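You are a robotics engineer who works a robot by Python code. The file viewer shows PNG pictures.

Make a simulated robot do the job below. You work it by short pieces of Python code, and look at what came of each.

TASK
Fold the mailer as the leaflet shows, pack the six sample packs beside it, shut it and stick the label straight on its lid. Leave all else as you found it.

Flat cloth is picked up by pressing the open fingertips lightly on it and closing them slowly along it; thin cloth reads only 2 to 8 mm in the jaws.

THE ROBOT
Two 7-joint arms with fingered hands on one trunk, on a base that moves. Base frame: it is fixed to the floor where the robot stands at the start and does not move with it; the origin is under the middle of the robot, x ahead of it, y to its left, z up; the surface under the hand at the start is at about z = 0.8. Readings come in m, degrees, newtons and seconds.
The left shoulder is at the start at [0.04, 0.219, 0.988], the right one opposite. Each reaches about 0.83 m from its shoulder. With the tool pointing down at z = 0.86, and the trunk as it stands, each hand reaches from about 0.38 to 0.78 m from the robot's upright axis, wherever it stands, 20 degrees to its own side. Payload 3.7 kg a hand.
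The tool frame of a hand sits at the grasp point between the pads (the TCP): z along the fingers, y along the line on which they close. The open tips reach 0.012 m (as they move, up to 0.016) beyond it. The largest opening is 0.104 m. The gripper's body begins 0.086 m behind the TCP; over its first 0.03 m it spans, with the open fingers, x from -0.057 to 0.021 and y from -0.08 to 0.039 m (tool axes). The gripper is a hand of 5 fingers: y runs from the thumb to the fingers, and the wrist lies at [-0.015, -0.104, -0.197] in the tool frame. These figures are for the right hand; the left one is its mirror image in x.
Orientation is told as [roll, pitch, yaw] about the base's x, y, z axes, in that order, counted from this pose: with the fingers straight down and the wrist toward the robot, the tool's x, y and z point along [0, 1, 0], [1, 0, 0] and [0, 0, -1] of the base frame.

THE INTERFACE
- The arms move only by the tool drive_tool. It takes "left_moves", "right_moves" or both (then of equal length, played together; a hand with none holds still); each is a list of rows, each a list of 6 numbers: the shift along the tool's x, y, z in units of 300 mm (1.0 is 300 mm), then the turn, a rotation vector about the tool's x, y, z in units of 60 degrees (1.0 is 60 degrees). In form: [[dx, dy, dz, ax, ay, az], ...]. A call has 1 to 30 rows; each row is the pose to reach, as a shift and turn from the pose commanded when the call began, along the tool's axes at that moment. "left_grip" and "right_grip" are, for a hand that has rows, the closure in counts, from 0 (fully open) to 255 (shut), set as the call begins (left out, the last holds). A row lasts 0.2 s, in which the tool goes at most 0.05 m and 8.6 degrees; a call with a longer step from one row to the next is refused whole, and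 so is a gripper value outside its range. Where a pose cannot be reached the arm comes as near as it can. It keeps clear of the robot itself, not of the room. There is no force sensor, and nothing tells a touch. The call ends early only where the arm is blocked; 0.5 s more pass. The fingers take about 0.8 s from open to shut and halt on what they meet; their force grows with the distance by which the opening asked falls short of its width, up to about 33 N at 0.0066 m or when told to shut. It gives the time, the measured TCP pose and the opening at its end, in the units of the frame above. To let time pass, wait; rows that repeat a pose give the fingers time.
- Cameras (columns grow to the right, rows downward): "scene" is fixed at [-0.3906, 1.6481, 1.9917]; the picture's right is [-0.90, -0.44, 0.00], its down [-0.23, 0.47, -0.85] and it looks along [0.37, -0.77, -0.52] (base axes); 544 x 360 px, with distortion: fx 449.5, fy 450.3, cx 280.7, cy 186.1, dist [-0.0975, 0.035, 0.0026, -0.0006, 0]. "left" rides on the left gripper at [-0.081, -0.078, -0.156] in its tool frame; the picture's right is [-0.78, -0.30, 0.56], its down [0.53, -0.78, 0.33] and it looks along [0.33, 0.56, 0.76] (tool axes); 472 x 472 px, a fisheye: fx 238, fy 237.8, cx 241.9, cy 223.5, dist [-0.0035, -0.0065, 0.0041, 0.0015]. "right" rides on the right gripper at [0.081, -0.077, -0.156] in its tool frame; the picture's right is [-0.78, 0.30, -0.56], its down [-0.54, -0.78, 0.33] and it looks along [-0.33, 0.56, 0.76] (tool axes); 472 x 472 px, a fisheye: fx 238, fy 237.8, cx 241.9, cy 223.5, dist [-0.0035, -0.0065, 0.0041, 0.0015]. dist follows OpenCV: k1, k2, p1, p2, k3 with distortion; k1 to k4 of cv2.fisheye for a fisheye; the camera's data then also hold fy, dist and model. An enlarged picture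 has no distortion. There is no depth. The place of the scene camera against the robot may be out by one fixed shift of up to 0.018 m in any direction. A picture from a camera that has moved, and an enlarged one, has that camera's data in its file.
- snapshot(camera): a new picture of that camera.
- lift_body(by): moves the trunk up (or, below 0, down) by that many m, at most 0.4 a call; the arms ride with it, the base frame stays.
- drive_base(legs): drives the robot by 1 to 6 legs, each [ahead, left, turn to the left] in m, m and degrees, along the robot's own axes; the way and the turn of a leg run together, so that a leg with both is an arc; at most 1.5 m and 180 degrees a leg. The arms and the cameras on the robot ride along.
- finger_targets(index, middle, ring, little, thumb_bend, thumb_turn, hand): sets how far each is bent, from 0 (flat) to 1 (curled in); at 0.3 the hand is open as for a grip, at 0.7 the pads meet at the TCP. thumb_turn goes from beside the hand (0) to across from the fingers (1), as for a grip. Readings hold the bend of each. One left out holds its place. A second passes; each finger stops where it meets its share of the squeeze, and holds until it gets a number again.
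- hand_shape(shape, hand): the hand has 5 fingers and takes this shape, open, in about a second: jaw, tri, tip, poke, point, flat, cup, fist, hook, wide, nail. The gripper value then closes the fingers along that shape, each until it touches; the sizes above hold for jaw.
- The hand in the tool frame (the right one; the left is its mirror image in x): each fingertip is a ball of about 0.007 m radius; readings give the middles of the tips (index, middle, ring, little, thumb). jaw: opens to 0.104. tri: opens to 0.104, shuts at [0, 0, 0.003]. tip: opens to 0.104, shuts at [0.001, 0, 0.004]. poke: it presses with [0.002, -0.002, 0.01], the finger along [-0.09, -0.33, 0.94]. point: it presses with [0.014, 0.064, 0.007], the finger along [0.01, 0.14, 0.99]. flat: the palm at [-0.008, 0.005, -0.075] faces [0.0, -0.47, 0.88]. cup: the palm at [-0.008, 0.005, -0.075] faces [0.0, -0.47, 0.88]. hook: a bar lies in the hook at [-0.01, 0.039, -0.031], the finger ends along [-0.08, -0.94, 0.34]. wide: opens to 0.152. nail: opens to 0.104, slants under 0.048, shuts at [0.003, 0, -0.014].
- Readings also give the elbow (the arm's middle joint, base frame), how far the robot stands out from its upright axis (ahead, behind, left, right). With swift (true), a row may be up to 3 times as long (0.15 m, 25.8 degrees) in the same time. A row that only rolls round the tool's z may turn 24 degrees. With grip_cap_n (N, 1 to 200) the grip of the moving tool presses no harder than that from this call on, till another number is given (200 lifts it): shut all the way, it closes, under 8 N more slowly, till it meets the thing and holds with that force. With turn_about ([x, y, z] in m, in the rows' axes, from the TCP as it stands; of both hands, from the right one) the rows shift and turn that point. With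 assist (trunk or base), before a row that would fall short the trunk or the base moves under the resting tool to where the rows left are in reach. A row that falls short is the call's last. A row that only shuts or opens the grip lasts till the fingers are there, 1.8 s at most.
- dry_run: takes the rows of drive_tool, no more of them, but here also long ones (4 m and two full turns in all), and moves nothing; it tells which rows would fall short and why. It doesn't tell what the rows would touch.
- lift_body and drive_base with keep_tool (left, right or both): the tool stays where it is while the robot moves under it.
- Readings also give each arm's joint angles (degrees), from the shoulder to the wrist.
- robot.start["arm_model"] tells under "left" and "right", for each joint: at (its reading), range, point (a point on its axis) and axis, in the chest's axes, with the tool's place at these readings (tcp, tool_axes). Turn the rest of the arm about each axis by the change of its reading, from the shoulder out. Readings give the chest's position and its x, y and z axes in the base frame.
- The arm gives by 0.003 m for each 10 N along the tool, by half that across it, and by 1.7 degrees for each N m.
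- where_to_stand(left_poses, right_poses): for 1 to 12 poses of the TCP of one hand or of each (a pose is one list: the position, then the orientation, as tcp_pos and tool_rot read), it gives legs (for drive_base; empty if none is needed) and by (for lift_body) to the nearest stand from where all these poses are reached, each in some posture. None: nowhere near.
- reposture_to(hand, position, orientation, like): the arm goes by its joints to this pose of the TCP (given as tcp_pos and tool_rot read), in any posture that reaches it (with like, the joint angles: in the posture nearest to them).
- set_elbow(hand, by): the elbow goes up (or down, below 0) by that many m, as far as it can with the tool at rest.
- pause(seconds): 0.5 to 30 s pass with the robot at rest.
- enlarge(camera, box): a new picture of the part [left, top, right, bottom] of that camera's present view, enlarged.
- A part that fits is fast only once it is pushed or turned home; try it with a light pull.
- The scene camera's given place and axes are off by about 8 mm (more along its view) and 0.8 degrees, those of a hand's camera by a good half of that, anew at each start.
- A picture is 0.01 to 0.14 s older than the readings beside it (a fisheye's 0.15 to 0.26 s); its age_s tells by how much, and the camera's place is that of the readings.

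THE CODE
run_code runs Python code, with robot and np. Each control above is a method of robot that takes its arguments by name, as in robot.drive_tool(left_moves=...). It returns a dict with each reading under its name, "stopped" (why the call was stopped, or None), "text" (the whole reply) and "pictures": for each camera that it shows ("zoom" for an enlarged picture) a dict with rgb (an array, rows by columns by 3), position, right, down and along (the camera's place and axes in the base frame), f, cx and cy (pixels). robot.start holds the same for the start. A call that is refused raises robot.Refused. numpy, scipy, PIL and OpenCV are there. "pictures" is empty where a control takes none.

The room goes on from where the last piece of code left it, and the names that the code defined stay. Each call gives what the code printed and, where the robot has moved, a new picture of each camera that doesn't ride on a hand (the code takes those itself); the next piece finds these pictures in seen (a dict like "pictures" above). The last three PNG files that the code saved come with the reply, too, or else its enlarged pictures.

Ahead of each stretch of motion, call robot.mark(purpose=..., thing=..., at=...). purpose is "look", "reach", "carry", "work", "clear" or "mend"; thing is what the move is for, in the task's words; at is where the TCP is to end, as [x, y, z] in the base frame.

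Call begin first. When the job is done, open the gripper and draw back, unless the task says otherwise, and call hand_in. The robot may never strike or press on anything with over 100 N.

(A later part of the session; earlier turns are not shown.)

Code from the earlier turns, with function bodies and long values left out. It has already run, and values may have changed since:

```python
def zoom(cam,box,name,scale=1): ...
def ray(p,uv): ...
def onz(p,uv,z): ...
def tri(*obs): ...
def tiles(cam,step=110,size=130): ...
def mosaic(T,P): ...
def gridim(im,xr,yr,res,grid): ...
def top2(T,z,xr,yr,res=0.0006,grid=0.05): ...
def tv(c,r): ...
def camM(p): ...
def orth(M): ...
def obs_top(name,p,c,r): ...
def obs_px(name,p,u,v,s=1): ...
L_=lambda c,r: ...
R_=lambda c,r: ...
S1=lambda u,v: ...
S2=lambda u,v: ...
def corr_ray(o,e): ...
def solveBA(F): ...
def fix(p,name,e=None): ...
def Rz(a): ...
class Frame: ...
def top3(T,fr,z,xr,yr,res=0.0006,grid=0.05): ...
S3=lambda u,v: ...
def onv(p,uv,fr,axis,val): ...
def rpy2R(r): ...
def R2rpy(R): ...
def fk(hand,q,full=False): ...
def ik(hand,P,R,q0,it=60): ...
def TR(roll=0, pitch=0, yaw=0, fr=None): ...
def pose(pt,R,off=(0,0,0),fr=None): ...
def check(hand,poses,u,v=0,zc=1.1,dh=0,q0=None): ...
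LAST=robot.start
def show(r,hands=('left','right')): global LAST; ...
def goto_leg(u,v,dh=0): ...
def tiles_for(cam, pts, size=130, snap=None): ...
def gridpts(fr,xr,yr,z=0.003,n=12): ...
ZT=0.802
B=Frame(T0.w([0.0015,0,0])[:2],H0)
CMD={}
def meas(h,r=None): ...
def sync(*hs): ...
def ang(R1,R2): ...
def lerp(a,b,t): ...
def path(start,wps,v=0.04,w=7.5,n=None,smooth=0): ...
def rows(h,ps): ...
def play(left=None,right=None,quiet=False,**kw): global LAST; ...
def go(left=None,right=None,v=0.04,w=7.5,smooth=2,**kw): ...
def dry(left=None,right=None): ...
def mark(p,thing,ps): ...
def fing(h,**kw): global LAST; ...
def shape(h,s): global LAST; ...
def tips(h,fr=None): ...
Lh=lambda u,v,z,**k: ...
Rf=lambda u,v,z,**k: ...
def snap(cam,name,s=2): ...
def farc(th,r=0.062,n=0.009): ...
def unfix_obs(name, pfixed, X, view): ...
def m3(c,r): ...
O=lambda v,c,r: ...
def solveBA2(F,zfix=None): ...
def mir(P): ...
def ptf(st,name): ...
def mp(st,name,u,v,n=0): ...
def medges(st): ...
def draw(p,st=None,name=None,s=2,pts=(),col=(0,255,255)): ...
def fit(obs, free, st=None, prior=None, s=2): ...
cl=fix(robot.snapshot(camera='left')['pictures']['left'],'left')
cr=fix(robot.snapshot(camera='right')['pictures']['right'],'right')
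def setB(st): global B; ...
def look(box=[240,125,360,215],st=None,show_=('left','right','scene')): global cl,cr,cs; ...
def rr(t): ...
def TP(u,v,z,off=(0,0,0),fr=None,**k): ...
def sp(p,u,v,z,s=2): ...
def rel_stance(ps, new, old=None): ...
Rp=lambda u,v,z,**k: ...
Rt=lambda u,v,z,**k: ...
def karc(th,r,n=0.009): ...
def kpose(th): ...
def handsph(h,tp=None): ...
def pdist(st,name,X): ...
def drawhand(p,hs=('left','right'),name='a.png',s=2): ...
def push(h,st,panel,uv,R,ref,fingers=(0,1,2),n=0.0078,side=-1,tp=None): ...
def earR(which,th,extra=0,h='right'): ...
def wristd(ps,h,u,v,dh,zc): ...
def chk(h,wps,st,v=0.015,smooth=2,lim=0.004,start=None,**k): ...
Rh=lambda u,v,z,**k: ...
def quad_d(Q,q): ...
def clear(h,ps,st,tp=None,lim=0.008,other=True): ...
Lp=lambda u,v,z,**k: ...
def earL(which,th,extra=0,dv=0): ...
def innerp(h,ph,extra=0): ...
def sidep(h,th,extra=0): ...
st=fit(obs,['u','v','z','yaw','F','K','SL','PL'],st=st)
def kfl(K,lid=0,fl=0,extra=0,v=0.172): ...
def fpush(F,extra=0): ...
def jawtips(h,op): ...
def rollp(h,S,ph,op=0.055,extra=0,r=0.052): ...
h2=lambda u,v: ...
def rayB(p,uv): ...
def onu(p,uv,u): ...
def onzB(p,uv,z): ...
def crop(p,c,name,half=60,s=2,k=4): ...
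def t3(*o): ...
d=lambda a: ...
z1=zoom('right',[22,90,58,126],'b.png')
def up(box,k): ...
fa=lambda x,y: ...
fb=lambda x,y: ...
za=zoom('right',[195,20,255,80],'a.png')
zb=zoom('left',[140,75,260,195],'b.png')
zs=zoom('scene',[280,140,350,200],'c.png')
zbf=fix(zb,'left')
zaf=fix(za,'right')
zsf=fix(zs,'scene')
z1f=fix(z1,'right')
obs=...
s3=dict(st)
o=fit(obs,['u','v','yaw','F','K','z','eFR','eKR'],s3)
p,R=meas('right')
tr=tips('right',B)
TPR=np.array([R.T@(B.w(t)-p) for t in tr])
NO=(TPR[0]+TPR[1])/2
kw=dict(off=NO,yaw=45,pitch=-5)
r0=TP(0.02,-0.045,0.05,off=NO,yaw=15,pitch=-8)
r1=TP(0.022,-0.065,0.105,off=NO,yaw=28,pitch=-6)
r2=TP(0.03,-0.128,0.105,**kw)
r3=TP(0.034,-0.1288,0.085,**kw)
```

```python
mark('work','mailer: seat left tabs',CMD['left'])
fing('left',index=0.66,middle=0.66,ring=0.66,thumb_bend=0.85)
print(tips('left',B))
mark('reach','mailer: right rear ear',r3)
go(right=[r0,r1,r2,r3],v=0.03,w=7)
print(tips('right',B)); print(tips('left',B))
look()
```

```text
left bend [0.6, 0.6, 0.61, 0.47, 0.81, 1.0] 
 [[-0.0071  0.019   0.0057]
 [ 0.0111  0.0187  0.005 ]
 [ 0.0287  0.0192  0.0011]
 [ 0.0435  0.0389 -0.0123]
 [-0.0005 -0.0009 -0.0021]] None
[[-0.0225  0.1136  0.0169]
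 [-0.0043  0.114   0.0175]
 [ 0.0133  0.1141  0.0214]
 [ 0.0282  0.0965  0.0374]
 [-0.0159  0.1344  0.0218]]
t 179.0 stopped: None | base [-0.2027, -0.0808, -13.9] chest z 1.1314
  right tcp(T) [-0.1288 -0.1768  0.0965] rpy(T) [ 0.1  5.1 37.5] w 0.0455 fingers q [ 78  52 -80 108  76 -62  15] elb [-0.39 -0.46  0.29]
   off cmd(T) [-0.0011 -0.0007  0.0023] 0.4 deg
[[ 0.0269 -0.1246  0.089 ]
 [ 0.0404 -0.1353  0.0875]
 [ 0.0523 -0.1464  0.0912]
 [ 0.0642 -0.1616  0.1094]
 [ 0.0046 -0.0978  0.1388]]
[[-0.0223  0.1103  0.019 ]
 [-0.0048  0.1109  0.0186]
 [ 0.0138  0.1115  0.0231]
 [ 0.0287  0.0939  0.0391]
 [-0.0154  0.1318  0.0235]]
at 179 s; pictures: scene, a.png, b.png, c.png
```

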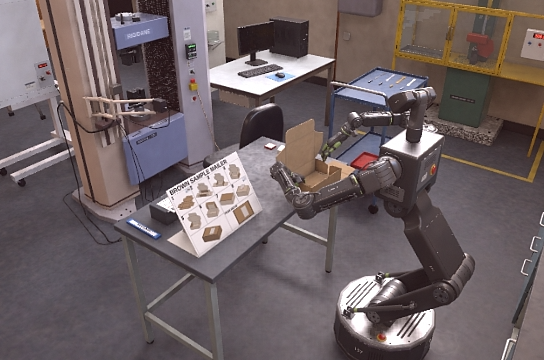

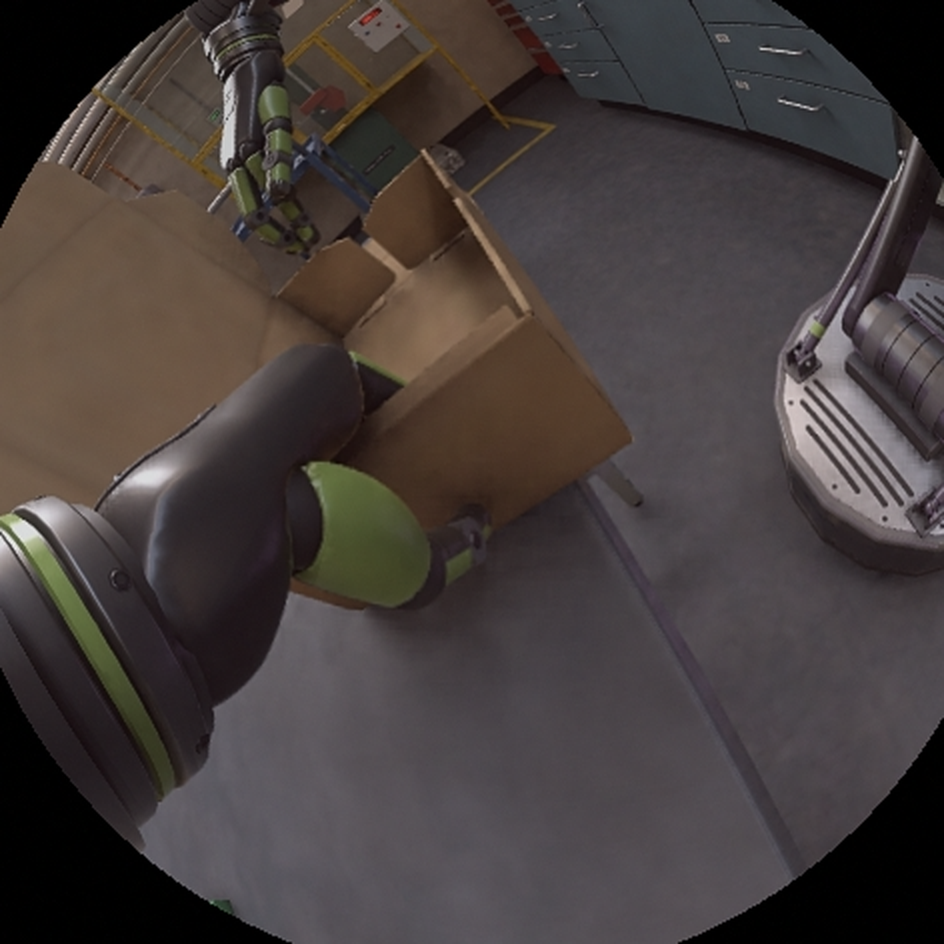

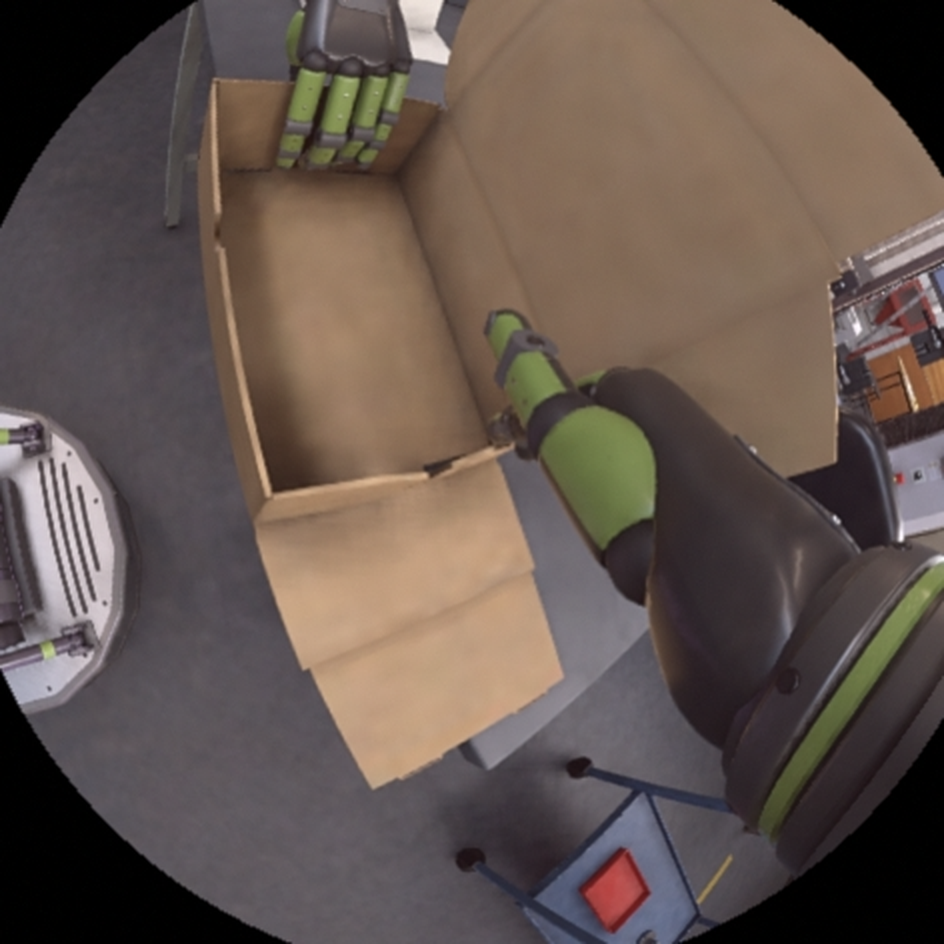

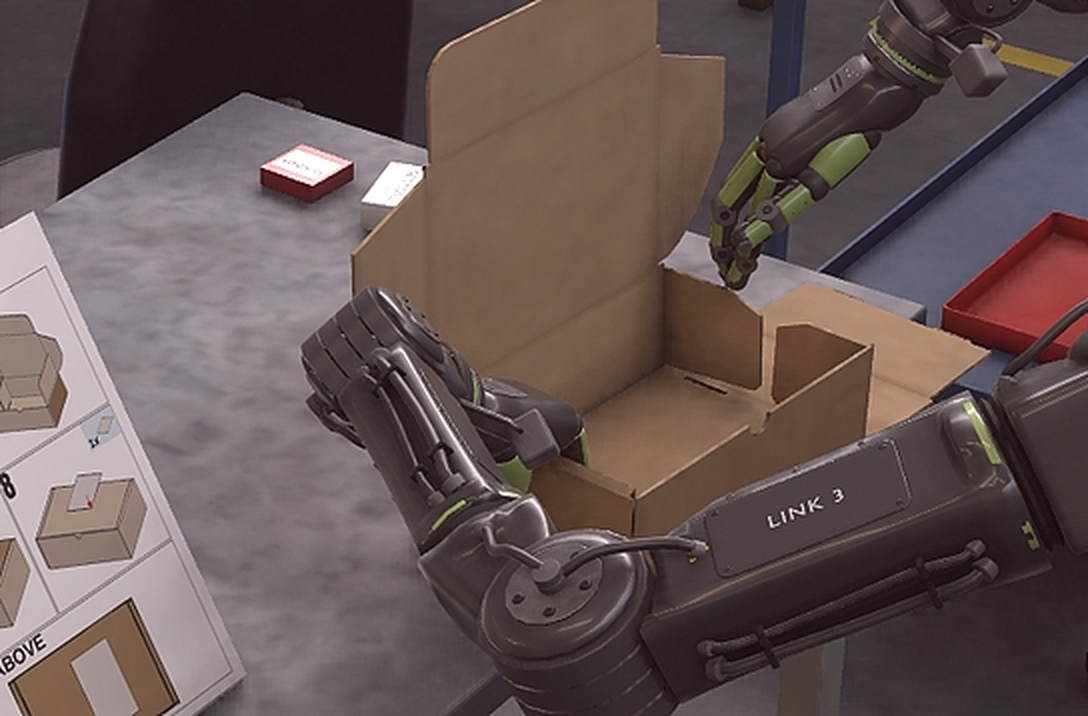

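```python
za=fix(zoom('right',[205,190,285,270],'a.png'),'right')
zb=fix(zoom('right',[100,20,230,110],'b.png'),'right')
zc2=fix(zoom('left',[125,90,215,180],'c.png'),'left')
```

```text
5.76 times; it has an f, cx and cy of its own (472, 472, 3)
2.12 times; it has an f, cx and cy of its own (472, 472, 3)
3.87 times; it has an f, cx and cy of its own (472, 472, 3)
at 179 s; pictures: a.png, b.png, c.png
```

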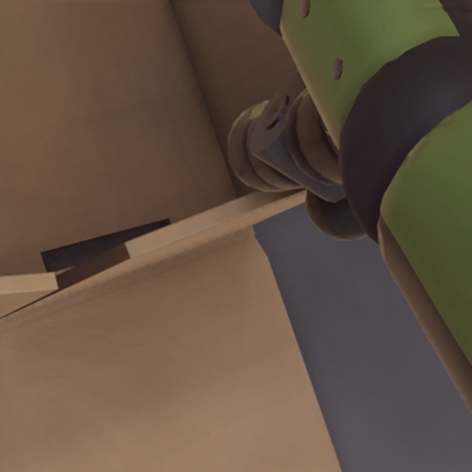

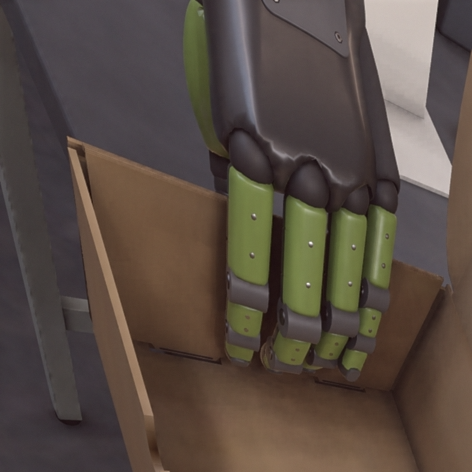

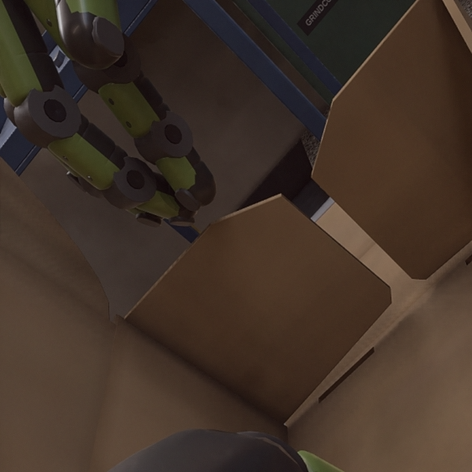

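```python
r4=TP(0.040,-0.1285,0.073,**kw)
mark('work','mailer: back wall upright',r4)
go(right=[TP(0.040,-0.1285,0.082,**kw),r4],v=0.005,w=7)
print(tips('right',B))
za=fix(zoom('left',[245,140,280,175],'a.png'),'left')
zb=fix(zoom('right',[104,70,154,110],'b.png'),'right')
zc2=fix(zoom('left',[125,90,215,180],'c.png'),'left')
```

```text
t 180.0 stopped: None | base [-0.2028, -0.0808, -13.9] chest z 1.1318
  right tcp(T) [-0.1215 -0.1751  0.0875] rpy(T) [ 0.2  4.3 37.7] w 0.0455 fingers q [ 77  51 -80 107  75 -60  14] elb [-0.39 -0.45  0.28]
   off cmd(T) [0.0002 0.0014 0.0053] 0.7 deg
[[ 0.0339 -0.1218  0.0808]
 [ 0.0468 -0.1329  0.08  ]
 [ 0.0593 -0.1436  0.083 ]
 [ 0.0711 -0.1589  0.1011]
 [ 0.011  -0.0956  0.1307]]
7.40 times; it has an f, cx and cy of its own (472, 472, 3)
5.35 times; it has an f, cx and cy of its own (472, 472, 3)
3.87 times; it has an f, cx and cy of its own (472, 472, 3)
at 180 s; pictures: scene, a.png, b.png, c.png
```

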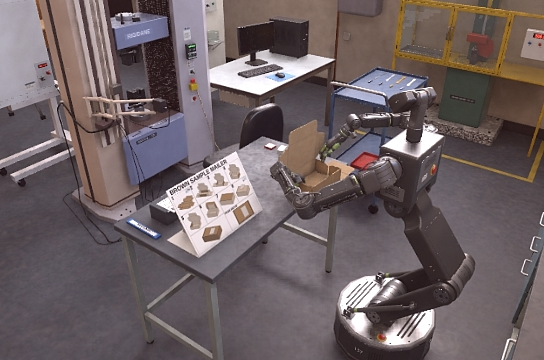

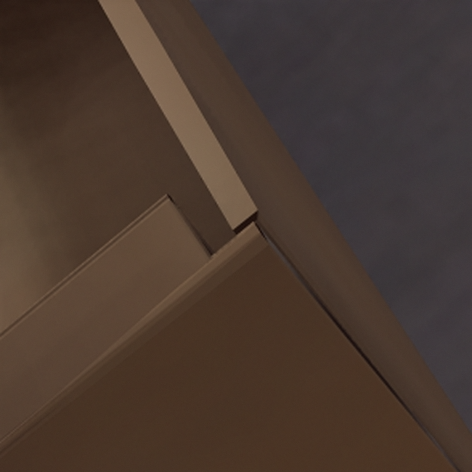

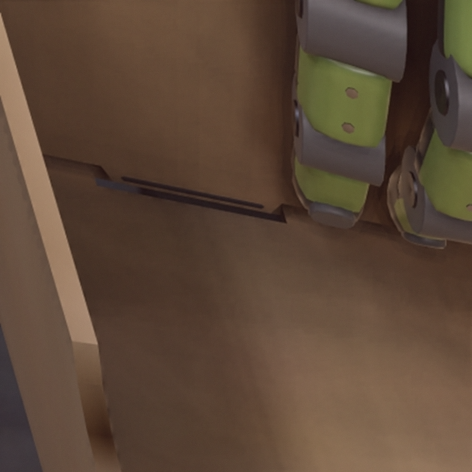

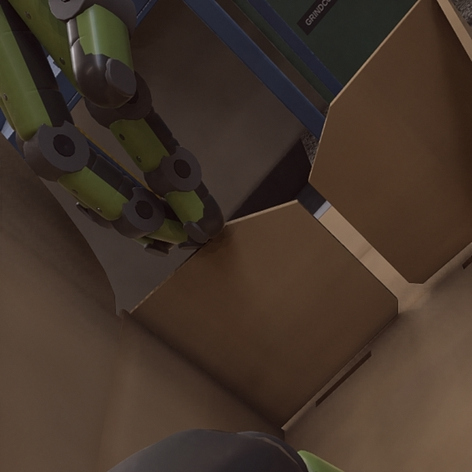

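```python
p,R=CMD['left']; print(B.l(p))
w2=(np.array([p[0],p[1],ZT+0.0065]),R)
mark('work','mailer: seat left tabs',w2)
go(left=[w2],v=0.004,w=3)
print(tips('left',B)); print(B.l(meas('left')[0])-B.l(CMD['left'][0]))
za=fix(zoom('left',[245,140,280,175],'a.png'),'left')
zb=fix(zoom('right',[104,70,154,110],'b.png'),'right')
zc2=fix(zoom('right',[100,20,230,110],'c.png'),'right')
```

```text
[-0.0138  0.1296  0.0203]
t 181.4 stopped: None | base [-0.2027, -0.0808, -13.9] chest z 1.1319
  left tcp(T) [-0.0952  0.1207  0.0143] rpy(T) [  0.4  -8.4 -97.1] w 0.0075 fingers q [ 54  40 -57  80 103 -71 -67] elb [-0.31  0.41  0.19]
   off cmd(T) [0.0004 0.0008 0.0078] 0.6 deg
[[-0.0208  0.1101  0.0118]
 [-0.0033  0.1107  0.0116]
 [ 0.0153  0.1113  0.0162]
 [ 0.03    0.0938  0.0325]
 [-0.0153  0.1305  0.0169]]
[0.0003 0.0008 0.0078]
7.40 times; it has an f, cx and cy of its own (472, 472, 3)
5.35 times; it has an f, cx and cy of its own (472, 472, 3)
2.12 times; it has an f, cx and cy of its own (472, 472, 3)
at 181 s; pictures: scene, a.png, b.png, c.png
```

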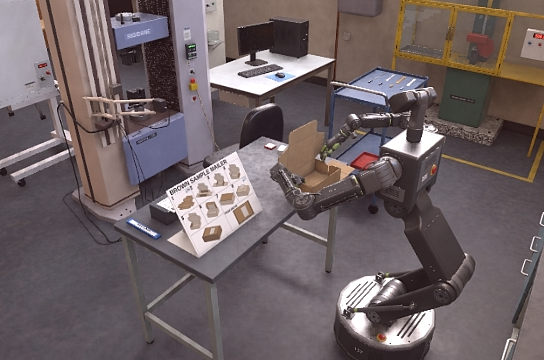

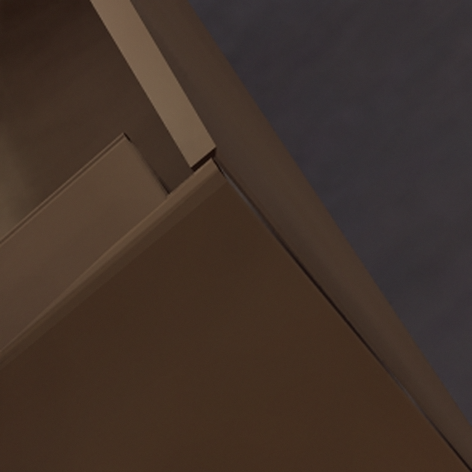

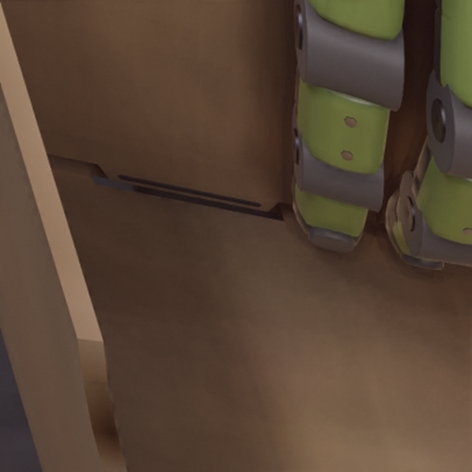

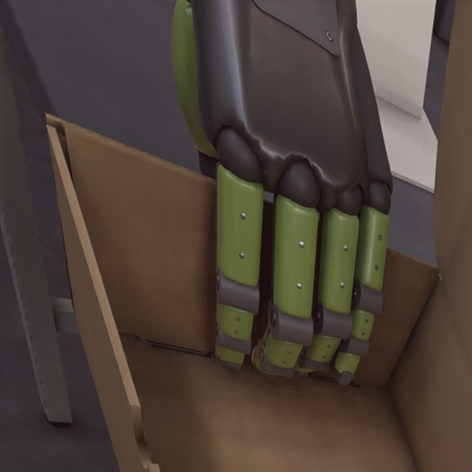

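```python
mark('work','mailer: seat left tabs',CMD['left'])
play(left=[CMD['left']]*3,left_grip=255,grip_cap_n=200)
print(tips('left',B)); print(B.l(meas('left')[0])-B.l(CMD['left'][0]),LAST['left_width'])
za=fix(zoom('left',[245,140,280,175],'a.png'),'left')
zb=fix(zoom('right',[104,70,154,110],'b.png'),'right')
zc2=fix(zoom('right',[160,65,210,105],'c.png'),'right')
```

```text
t 182.5 stopped: None | base [-0.2027, -0.0808, -13.9] chest z 1.1318
  left tcp(T) [-0.0991  0.1205  0.0105] rpy(T) [  0.   -8.5 -97.6] w 0.0124 jaw q [ 54  40 -57  80 103 -71 -67] elb [-0.31  0.41  0.19]
   off cmd(T) [-0.0035  0.0006  0.004 ] 0.7 deg
[[-0.0205  0.1163  0.0079]
 [-0.0053  0.1164  0.0081]
 [ 0.0095  0.1169  0.0127]
 [ 0.0255  0.0964  0.0274]
 [-0.0178  0.1327  0.0107]]
[-0.0035  0.0001  0.004 ] 0.0124
7.40 times; it has an f, cx and cy of its own (472, 472, 3)
5.35 times; it has an f, cx and cy of its own (472, 472, 3)
7.00 times; it has an f, cx and cy of its own (472, 472, 3)
at 182 s; pictures: scene, a.png, b.png, c.png
```

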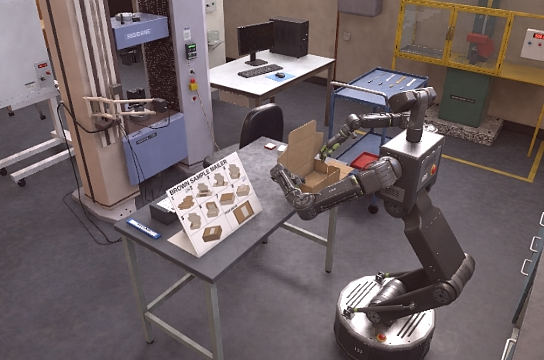

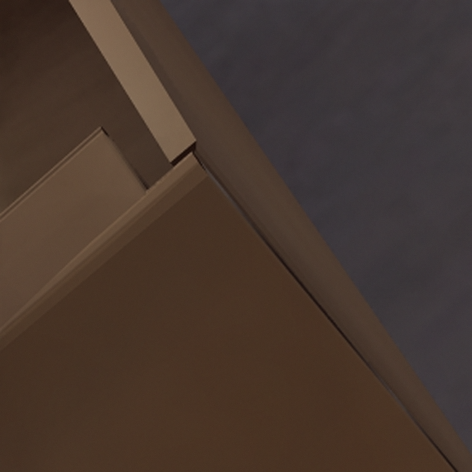

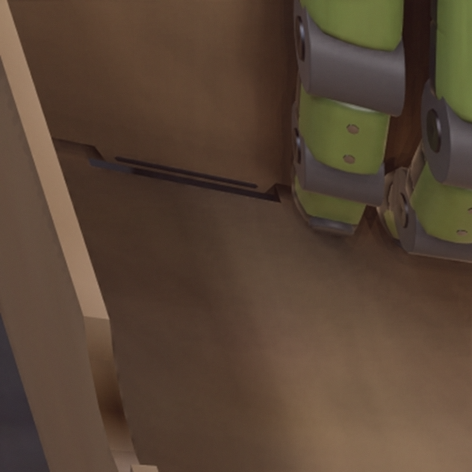

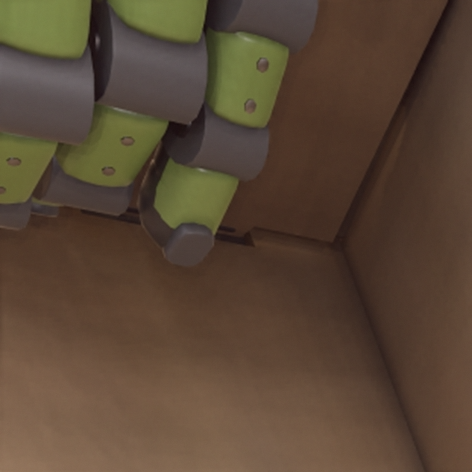

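```python
st['K']=91
s2=dict(st); s2['z']=0.002
look(st=s2)
```

```text
at 182 s; pictures: a.png, b.png, c.png
```

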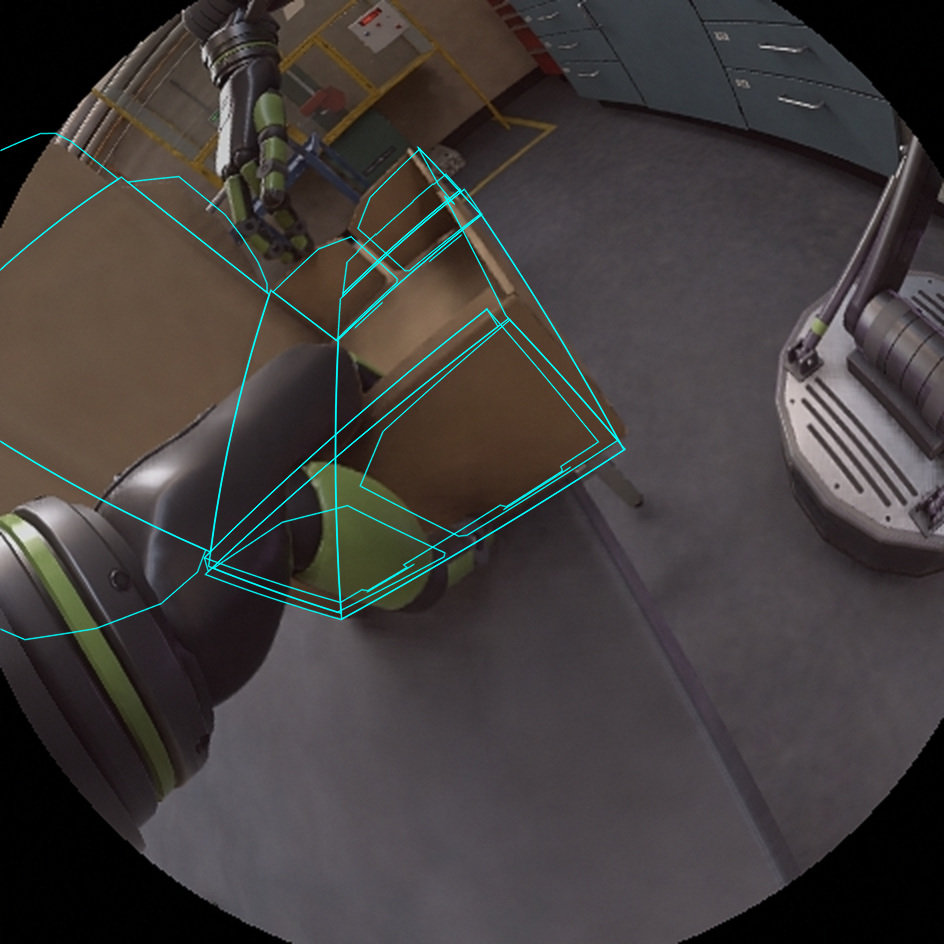

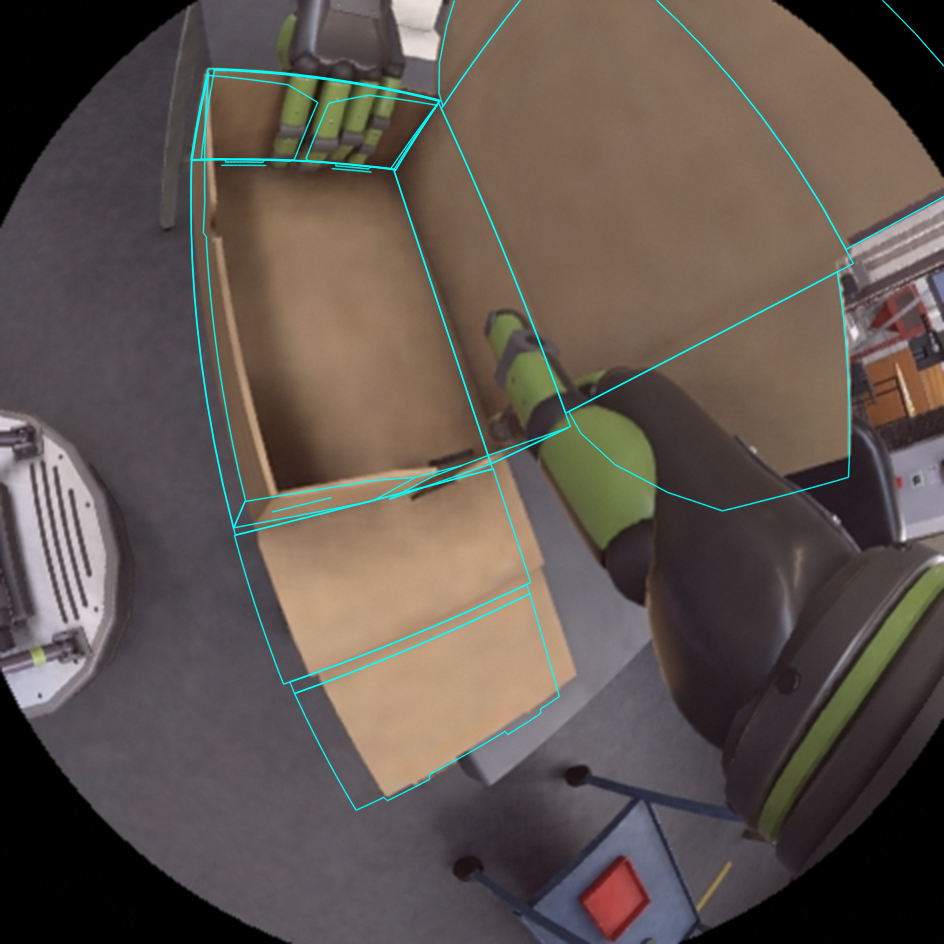

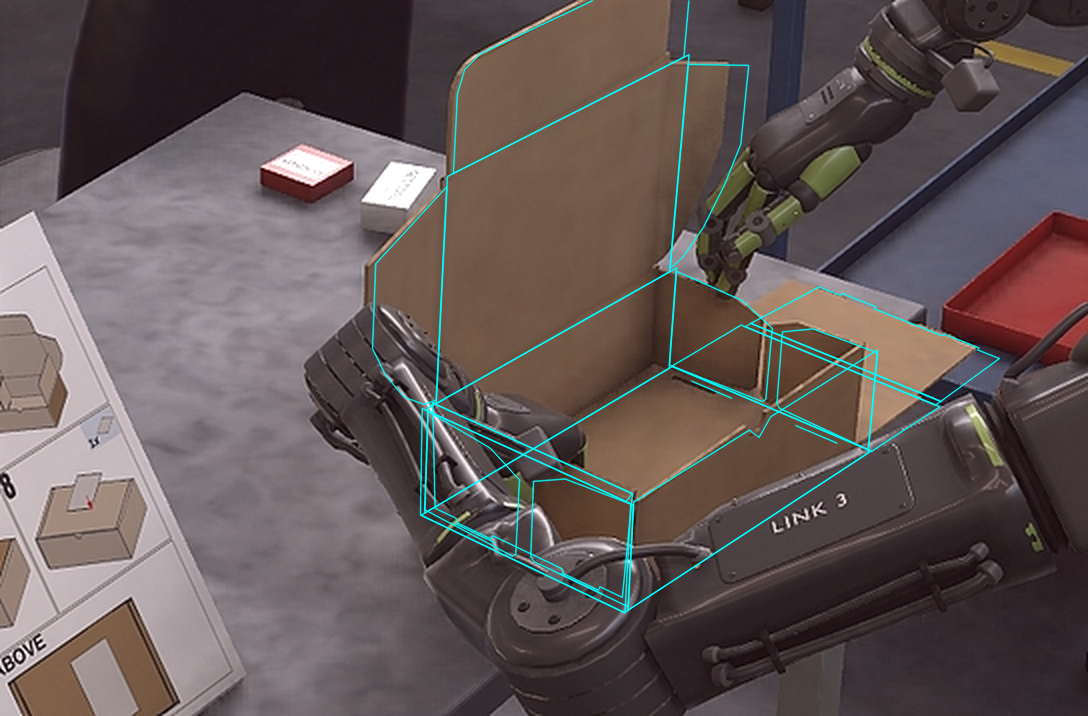

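```python
obs=[(cr,(386,797),'IR',-0.0755,-0.289),(cr,(576,676),'IR',0.0755,-0.289),(cr,(312,684),'SR',-0.0825,-0.207),(cr,(543,567),'SR',0.0825,-0.207),(cr,(259,541),'base',-0.082,-0.129),
(cr,(276,496),'F',-0.159,-0.1255),(cr,(207,70),'SL',-0.0825,0.207),(cr,(441,100),'SL',0.0825,0.207),(cl,(627,432),'base',-0.082,0.129),(cl,(517,296),'SL',-0.0825,0.207),(cl,(410,150),'F',-0.159,-0.1255),
(cr,(413,497),'eKR',0.087,-0.2026),(cr,(436,470),'eFR',-0.1415,-0.2026)]
s3=dict(st); s3['z']=0.002
o=fit(obs[:-2],['u','v','yaw','F','z'],s3)
st.update(u=o['u'],v=o['v'],yaw=o['yaw'],F=o['F']); setB(st)
print(tips('left',B)); print(tips('right',B))
pl_,Rl_=meas('left'); print(B.l(pl_))
JT=jawtips('left',0.05); print(JT)
offL=(JT[0]+JT[1])/2
# left: open, rise, fingertips onto the spine
l1=(pl_+np.array([0,0,0.001]),CMD['left'][1])
l2=TP(0.0,0.100,0.06,off=offL,yaw=-90,pitch=0)
l3=TP(0.003,0.108,0.10,off=offL,yaw=-90,pitch=-5)
l4=TP(0.005,0.1225,0.100,off=offL,yaw=-90,pitch=-5)
l5=TP(0.005,0.1225,0.093,off=offL,yaw=-90,pitch=-5)
dry(left=[l2,l3,l4,l5])
q0=TP(0.035,-0.125,0.11,**kw)
q1=TP(0.01,-0.03,0.12,off=NO,yaw=65,pitch=0)
q2=TP(-0.005,0.04,0.06,off=NO,yaw=85,pitch=5)
q3=TP(-0.005,0.075,0.018,off=NO,yaw=88,pitch=8)
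q4=TP(-0.005,0.115,0.018,off=NO,yaw=88,pitch=8)
dry(right=[q0,q1,q2,q3,q4])
s4=dict(st); s4.update(PL=58,IL=104)
print(chk('right',[q0,q1,q2,q3],s4,other=False))
print(np.array([B.l(q4[0]+q4[1]@t) for t in TPR]))
```

```text
{'u': '-0.0938+-0.0004', 'v': '-0.0110+-0.0004', 'yaw': '-4.3+-0.1', 'F': '88.5+-0.6', 'z': '0.0024+-0.0005'}
res mm [2.5 1.7 1.3 1.3 2.  3.9 1.6 5.2 2.7 3.1 2.8]
[[-0.0189  0.1175  0.0079]
 [-0.0038  0.1169  0.0081]
 [ 0.0111  0.1166  0.0127]
 [ 0.026   0.0953  0.0274]
 [-0.0154  0.1337  0.0107]]
[[ 0.0248 -0.1246  0.0807]
 [ 0.0367 -0.1376  0.0798]
 [ 0.0491 -0.1475  0.0831]
 [ 0.06   -0.1634  0.1014]
 [ 0.0027 -0.0973  0.1303]]
[-0.0151  0.1307  0.0105]
[[-0.006   0.0325  0.0035]
 [ 0.011   0.0325  0.004 ]
 [ 0.0275  0.0335  0.    ]
 [ 0.043   0.0325 -0.015 ]
 [ 0.     -0.0325  0.002 ]]
every row is in reach
left fingertips at the last pose, as now bent (base frame): [[0.32, -0.052, 0.897], [0.335, -0.056, 0.897], [0.349, -0.06, 0.901], [0.359, -0.086, 0.911], [0.327, -0.037, 0.904]]
every row is in reach
right fingertips at the last pose, as now bent (base frame): [[0.303, -0.078, 0.822], [0.321, -0.082, 0.821], [0.336, -0.085, 0.825], [0.353, -0.097, 0.843], [0.268, -0.077, 0.871]]
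None
[[-0.0131  0.1147  0.0193]
 [ 0.0031  0.1153  0.0167]
 [ 0.0201  0.1151  0.0224]
 [ 0.0391  0.1082  0.0397]
 [-0.0484  0.107   0.0687]]
at 182 s; pictures: scene
```

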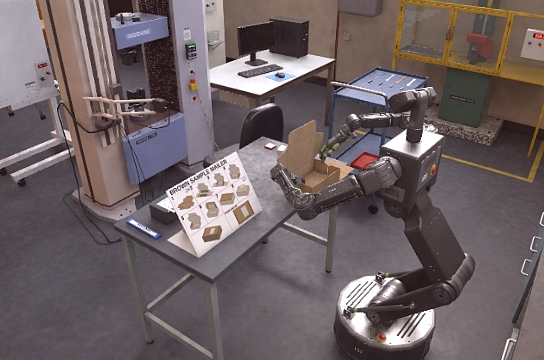

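```python
mark('reach','mailer: left spine',l5)
ps=[l1,l1]+path(l1,[l2,l3,l4,l5],v=0.03,w=6,smooth=1)
play(left=ps,left_grip=130)
print(tips('left',B))
look(show_=('left','right'))
zb=fix(zoom('right',[95,10,235,150],'c.png'),'right')
```

```text
t 184.2 stopped: None | base [-0.2027, -0.0808, -13.9] chest z 1.1289
  left tcp(T) [-0.082   0.1441  0.101 ] rpy(T) [ -0.1   4.7 -94.5] w 0.0514 jaw q [ 70  41 -61  85  98 -82 -51] elb [-0.29  0.41  0.25]
   off cmd(T) [-0.0022  0.0011  0.0014] 0.4 deg
[[-0.0063  0.124   0.0947]
 [ 0.0112  0.1232  0.0946]
 [ 0.0281  0.1231  0.098 ]
 [ 0.0419  0.1188  0.1101]
 [ 0.0003  0.1883  0.1007]]
1.56 times; it has an f, cx and cy of its own (472, 472, 3)
at 185 s; pictures: scene, a.png, b.png, c.png
```

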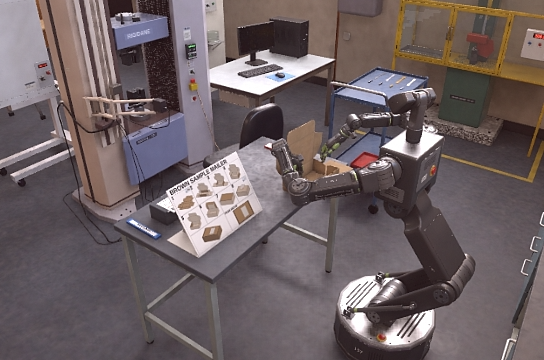

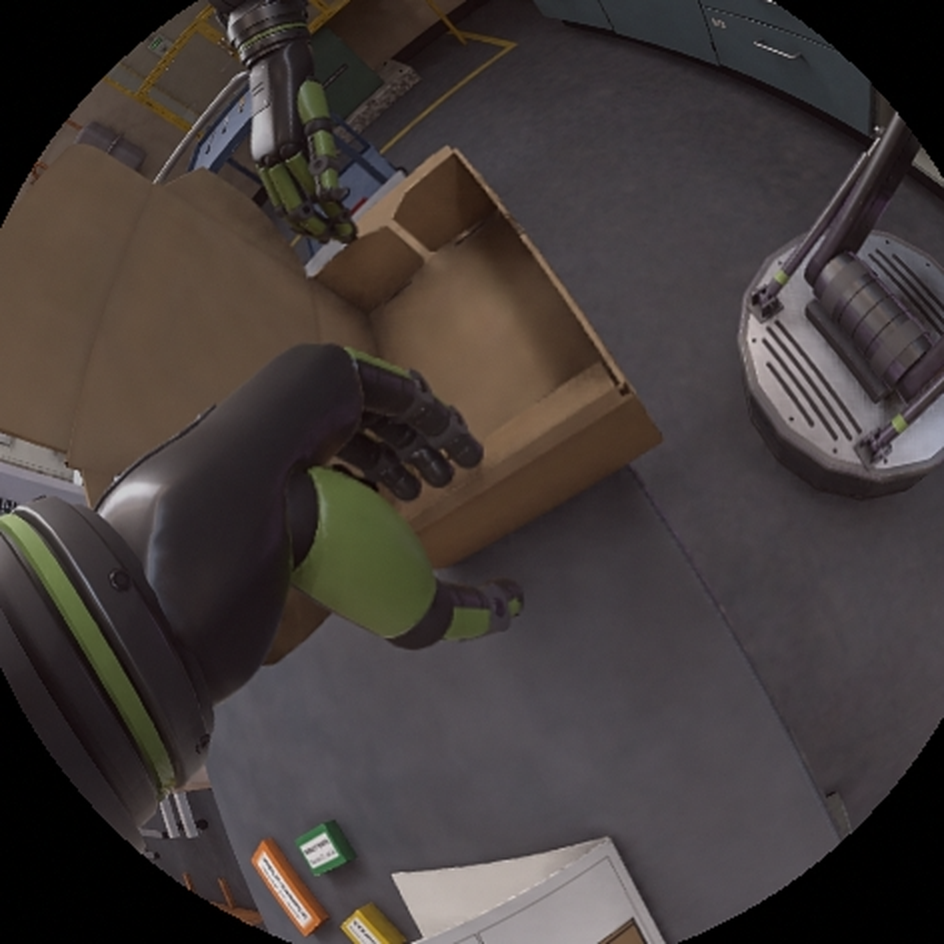

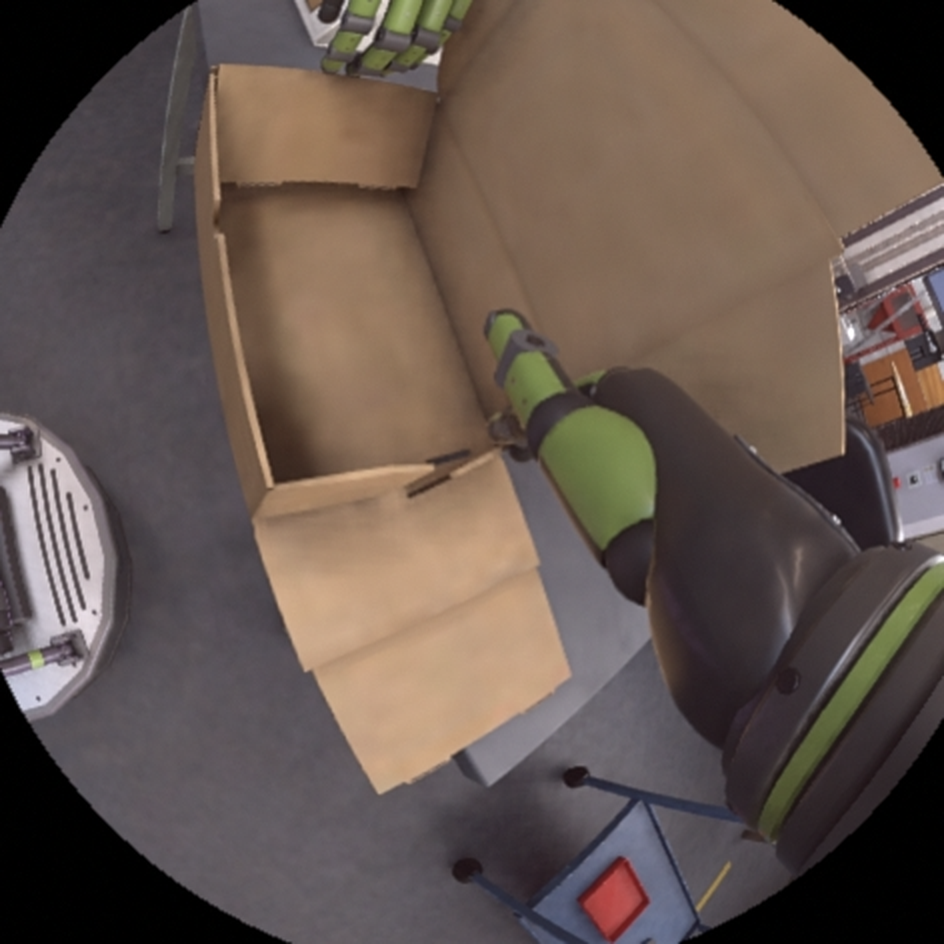

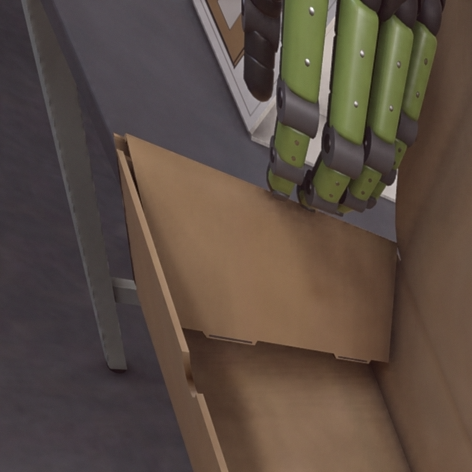

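```python
za=fix(zoom('left',[190,190,270,270],'a.png'),'left')
zb=fix(zoom('left',[275,165,335,225],'b.png'),'left')
zc2=fix(zoom('right',[95,22,135,62],'c.png'),'right')
print(B.l(za['position']))
```

```text
5.74 times; it has an f, cx and cy of its own (472, 472, 3)
7.03 times; it has an f, cx and cy of its own (472, 472, 3)
3.75 times; it has an f, cx and cy of its own (472, 472, 3)
[-0.0816  0.2251  0.2613]
at 185 s; pictures: a.png, b.png, c.png
```

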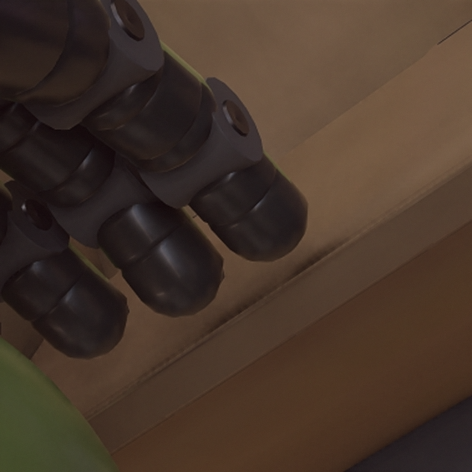

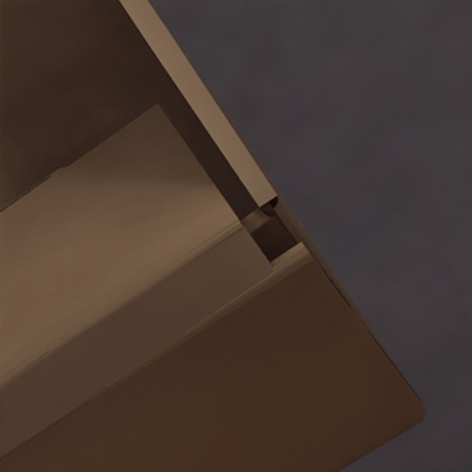

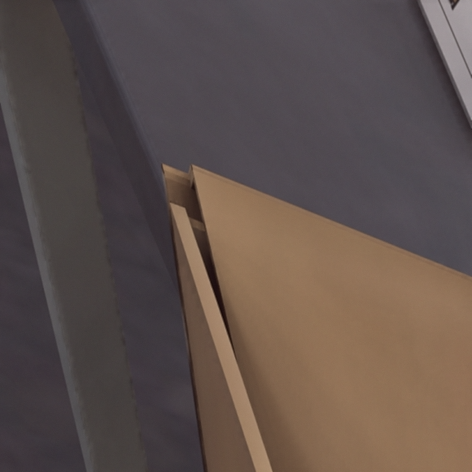

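```python
for c in [(345,245),(200,335),(90,420)]: print('ridge',onzB(za,d(c),0.086))
for c in [(472,205),(115,455)]: print('outer',onzB(za,d(c),0.082))
print('idx tip',onzB(za,d((268,222)),0.0947),'mid',onzB(za,d((178,275)),0.0946))
print('F corner',onzB(zb,d((268,202)),0.0812),'S corner',onzB(zb,d((304,246)),0.0825),'base corner',onzB(zb,d((424,418)),0.003))
print(t3((zb,(241,221)),(zc2,(193,165))),t3((zb,(302,243)),(zc2,(163,165))),t3((zb,(268,202)),(zc2,(177,205))))
```

```text
ridge [-0.0119  0.1289  0.086 ]
ridge [0.0176 0.1278 0.086 ]
ridge [0.043  0.1295 0.086 ]
outer [-0.0318  0.1331  0.082 ]
outer [0.0431 0.1356 0.082 ]
idx tip [-0.0052  0.1228  0.0947] mid [0.0129 0.1213 0.0946]
F corner [-0.078   0.1258  0.0812] S corner [-0.0785  0.1339  0.0825] base corner [-0.0776  0.1293  0.003 ]
(array([-0.0747,  0.1258,  0.0808]), ([0.0005, 0.0005],)) (array([-0.079 ,  0.1303,  0.0762]), ([0.0005, 0.0005],)) (array([-0.0785,  0.1226,  0.075 ]), ([0.0006, 0.0006],))
at 185 s; pictures: none, as the robot has not moved
```

```python
l6=TP(0.005,0.1275,0.0925,off=offL,yaw=-90,pitch=-5)
l7=TP(0.005,0.1275,0.0855,off=offL,yaw=-90,pitch=-5)
mark('work','mailer: hold left spine',l7)
go(left=[l6,l7],v=0.006)
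print(tips('left',B))
q3=TP(0.0,0.072,0.019,off=NO,yaw=88,pitch=8)
mark('reach','mailer: left inner wall',q3)
go(right=[q0,q1,q2,q3],v=0.04,w=7.5)
print(tips('right',B))
look()
```

```text
t 186.1 stopped: None | base [-0.2027, -0.0808, -13.9] chest z 1.1279
  left tcp(T) [-0.0809  0.148   0.0964] rpy(T) [ -0.    4.5 -94.5] w 0.0511 jaw q [ 69  42 -61  84  98 -82 -52] elb [-0.29  0.41  0.25]
   off cmd(T) [-0.0015  0.0001  0.0043] 0.5 deg
[[-0.0055  0.128   0.0902]
 [ 0.012   0.1283  0.0903]
 [ 0.0289  0.1271  0.0936]
 [ 0.0427  0.1228  0.1057]
 [ 0.0011  0.1922  0.096 ]]
t 189.0 stopped: None | base [-0.2027, -0.0808, -13.9] chest z 1.1306
  right tcp(T) [-0.095   0.0029  0.0172] rpy(T) [-0.3 -8.  83.5] w 0.0453 fingers q [ 66  24 -76  78  99 -54 -47] elb [-0.31 -0.33  0.21]
   off cmd(T) [0.0024 0.0002 0.0023] 0.4 deg
[[-0.0063  0.0717  0.0219]
 [ 0.011   0.073   0.0207]
 [ 0.0277  0.0724  0.0258]
 [ 0.0466  0.0653  0.0432]
 [-0.0411  0.0645  0.0718]]
at 189 s; pictures: scene, a.png, b.png, c.png
```

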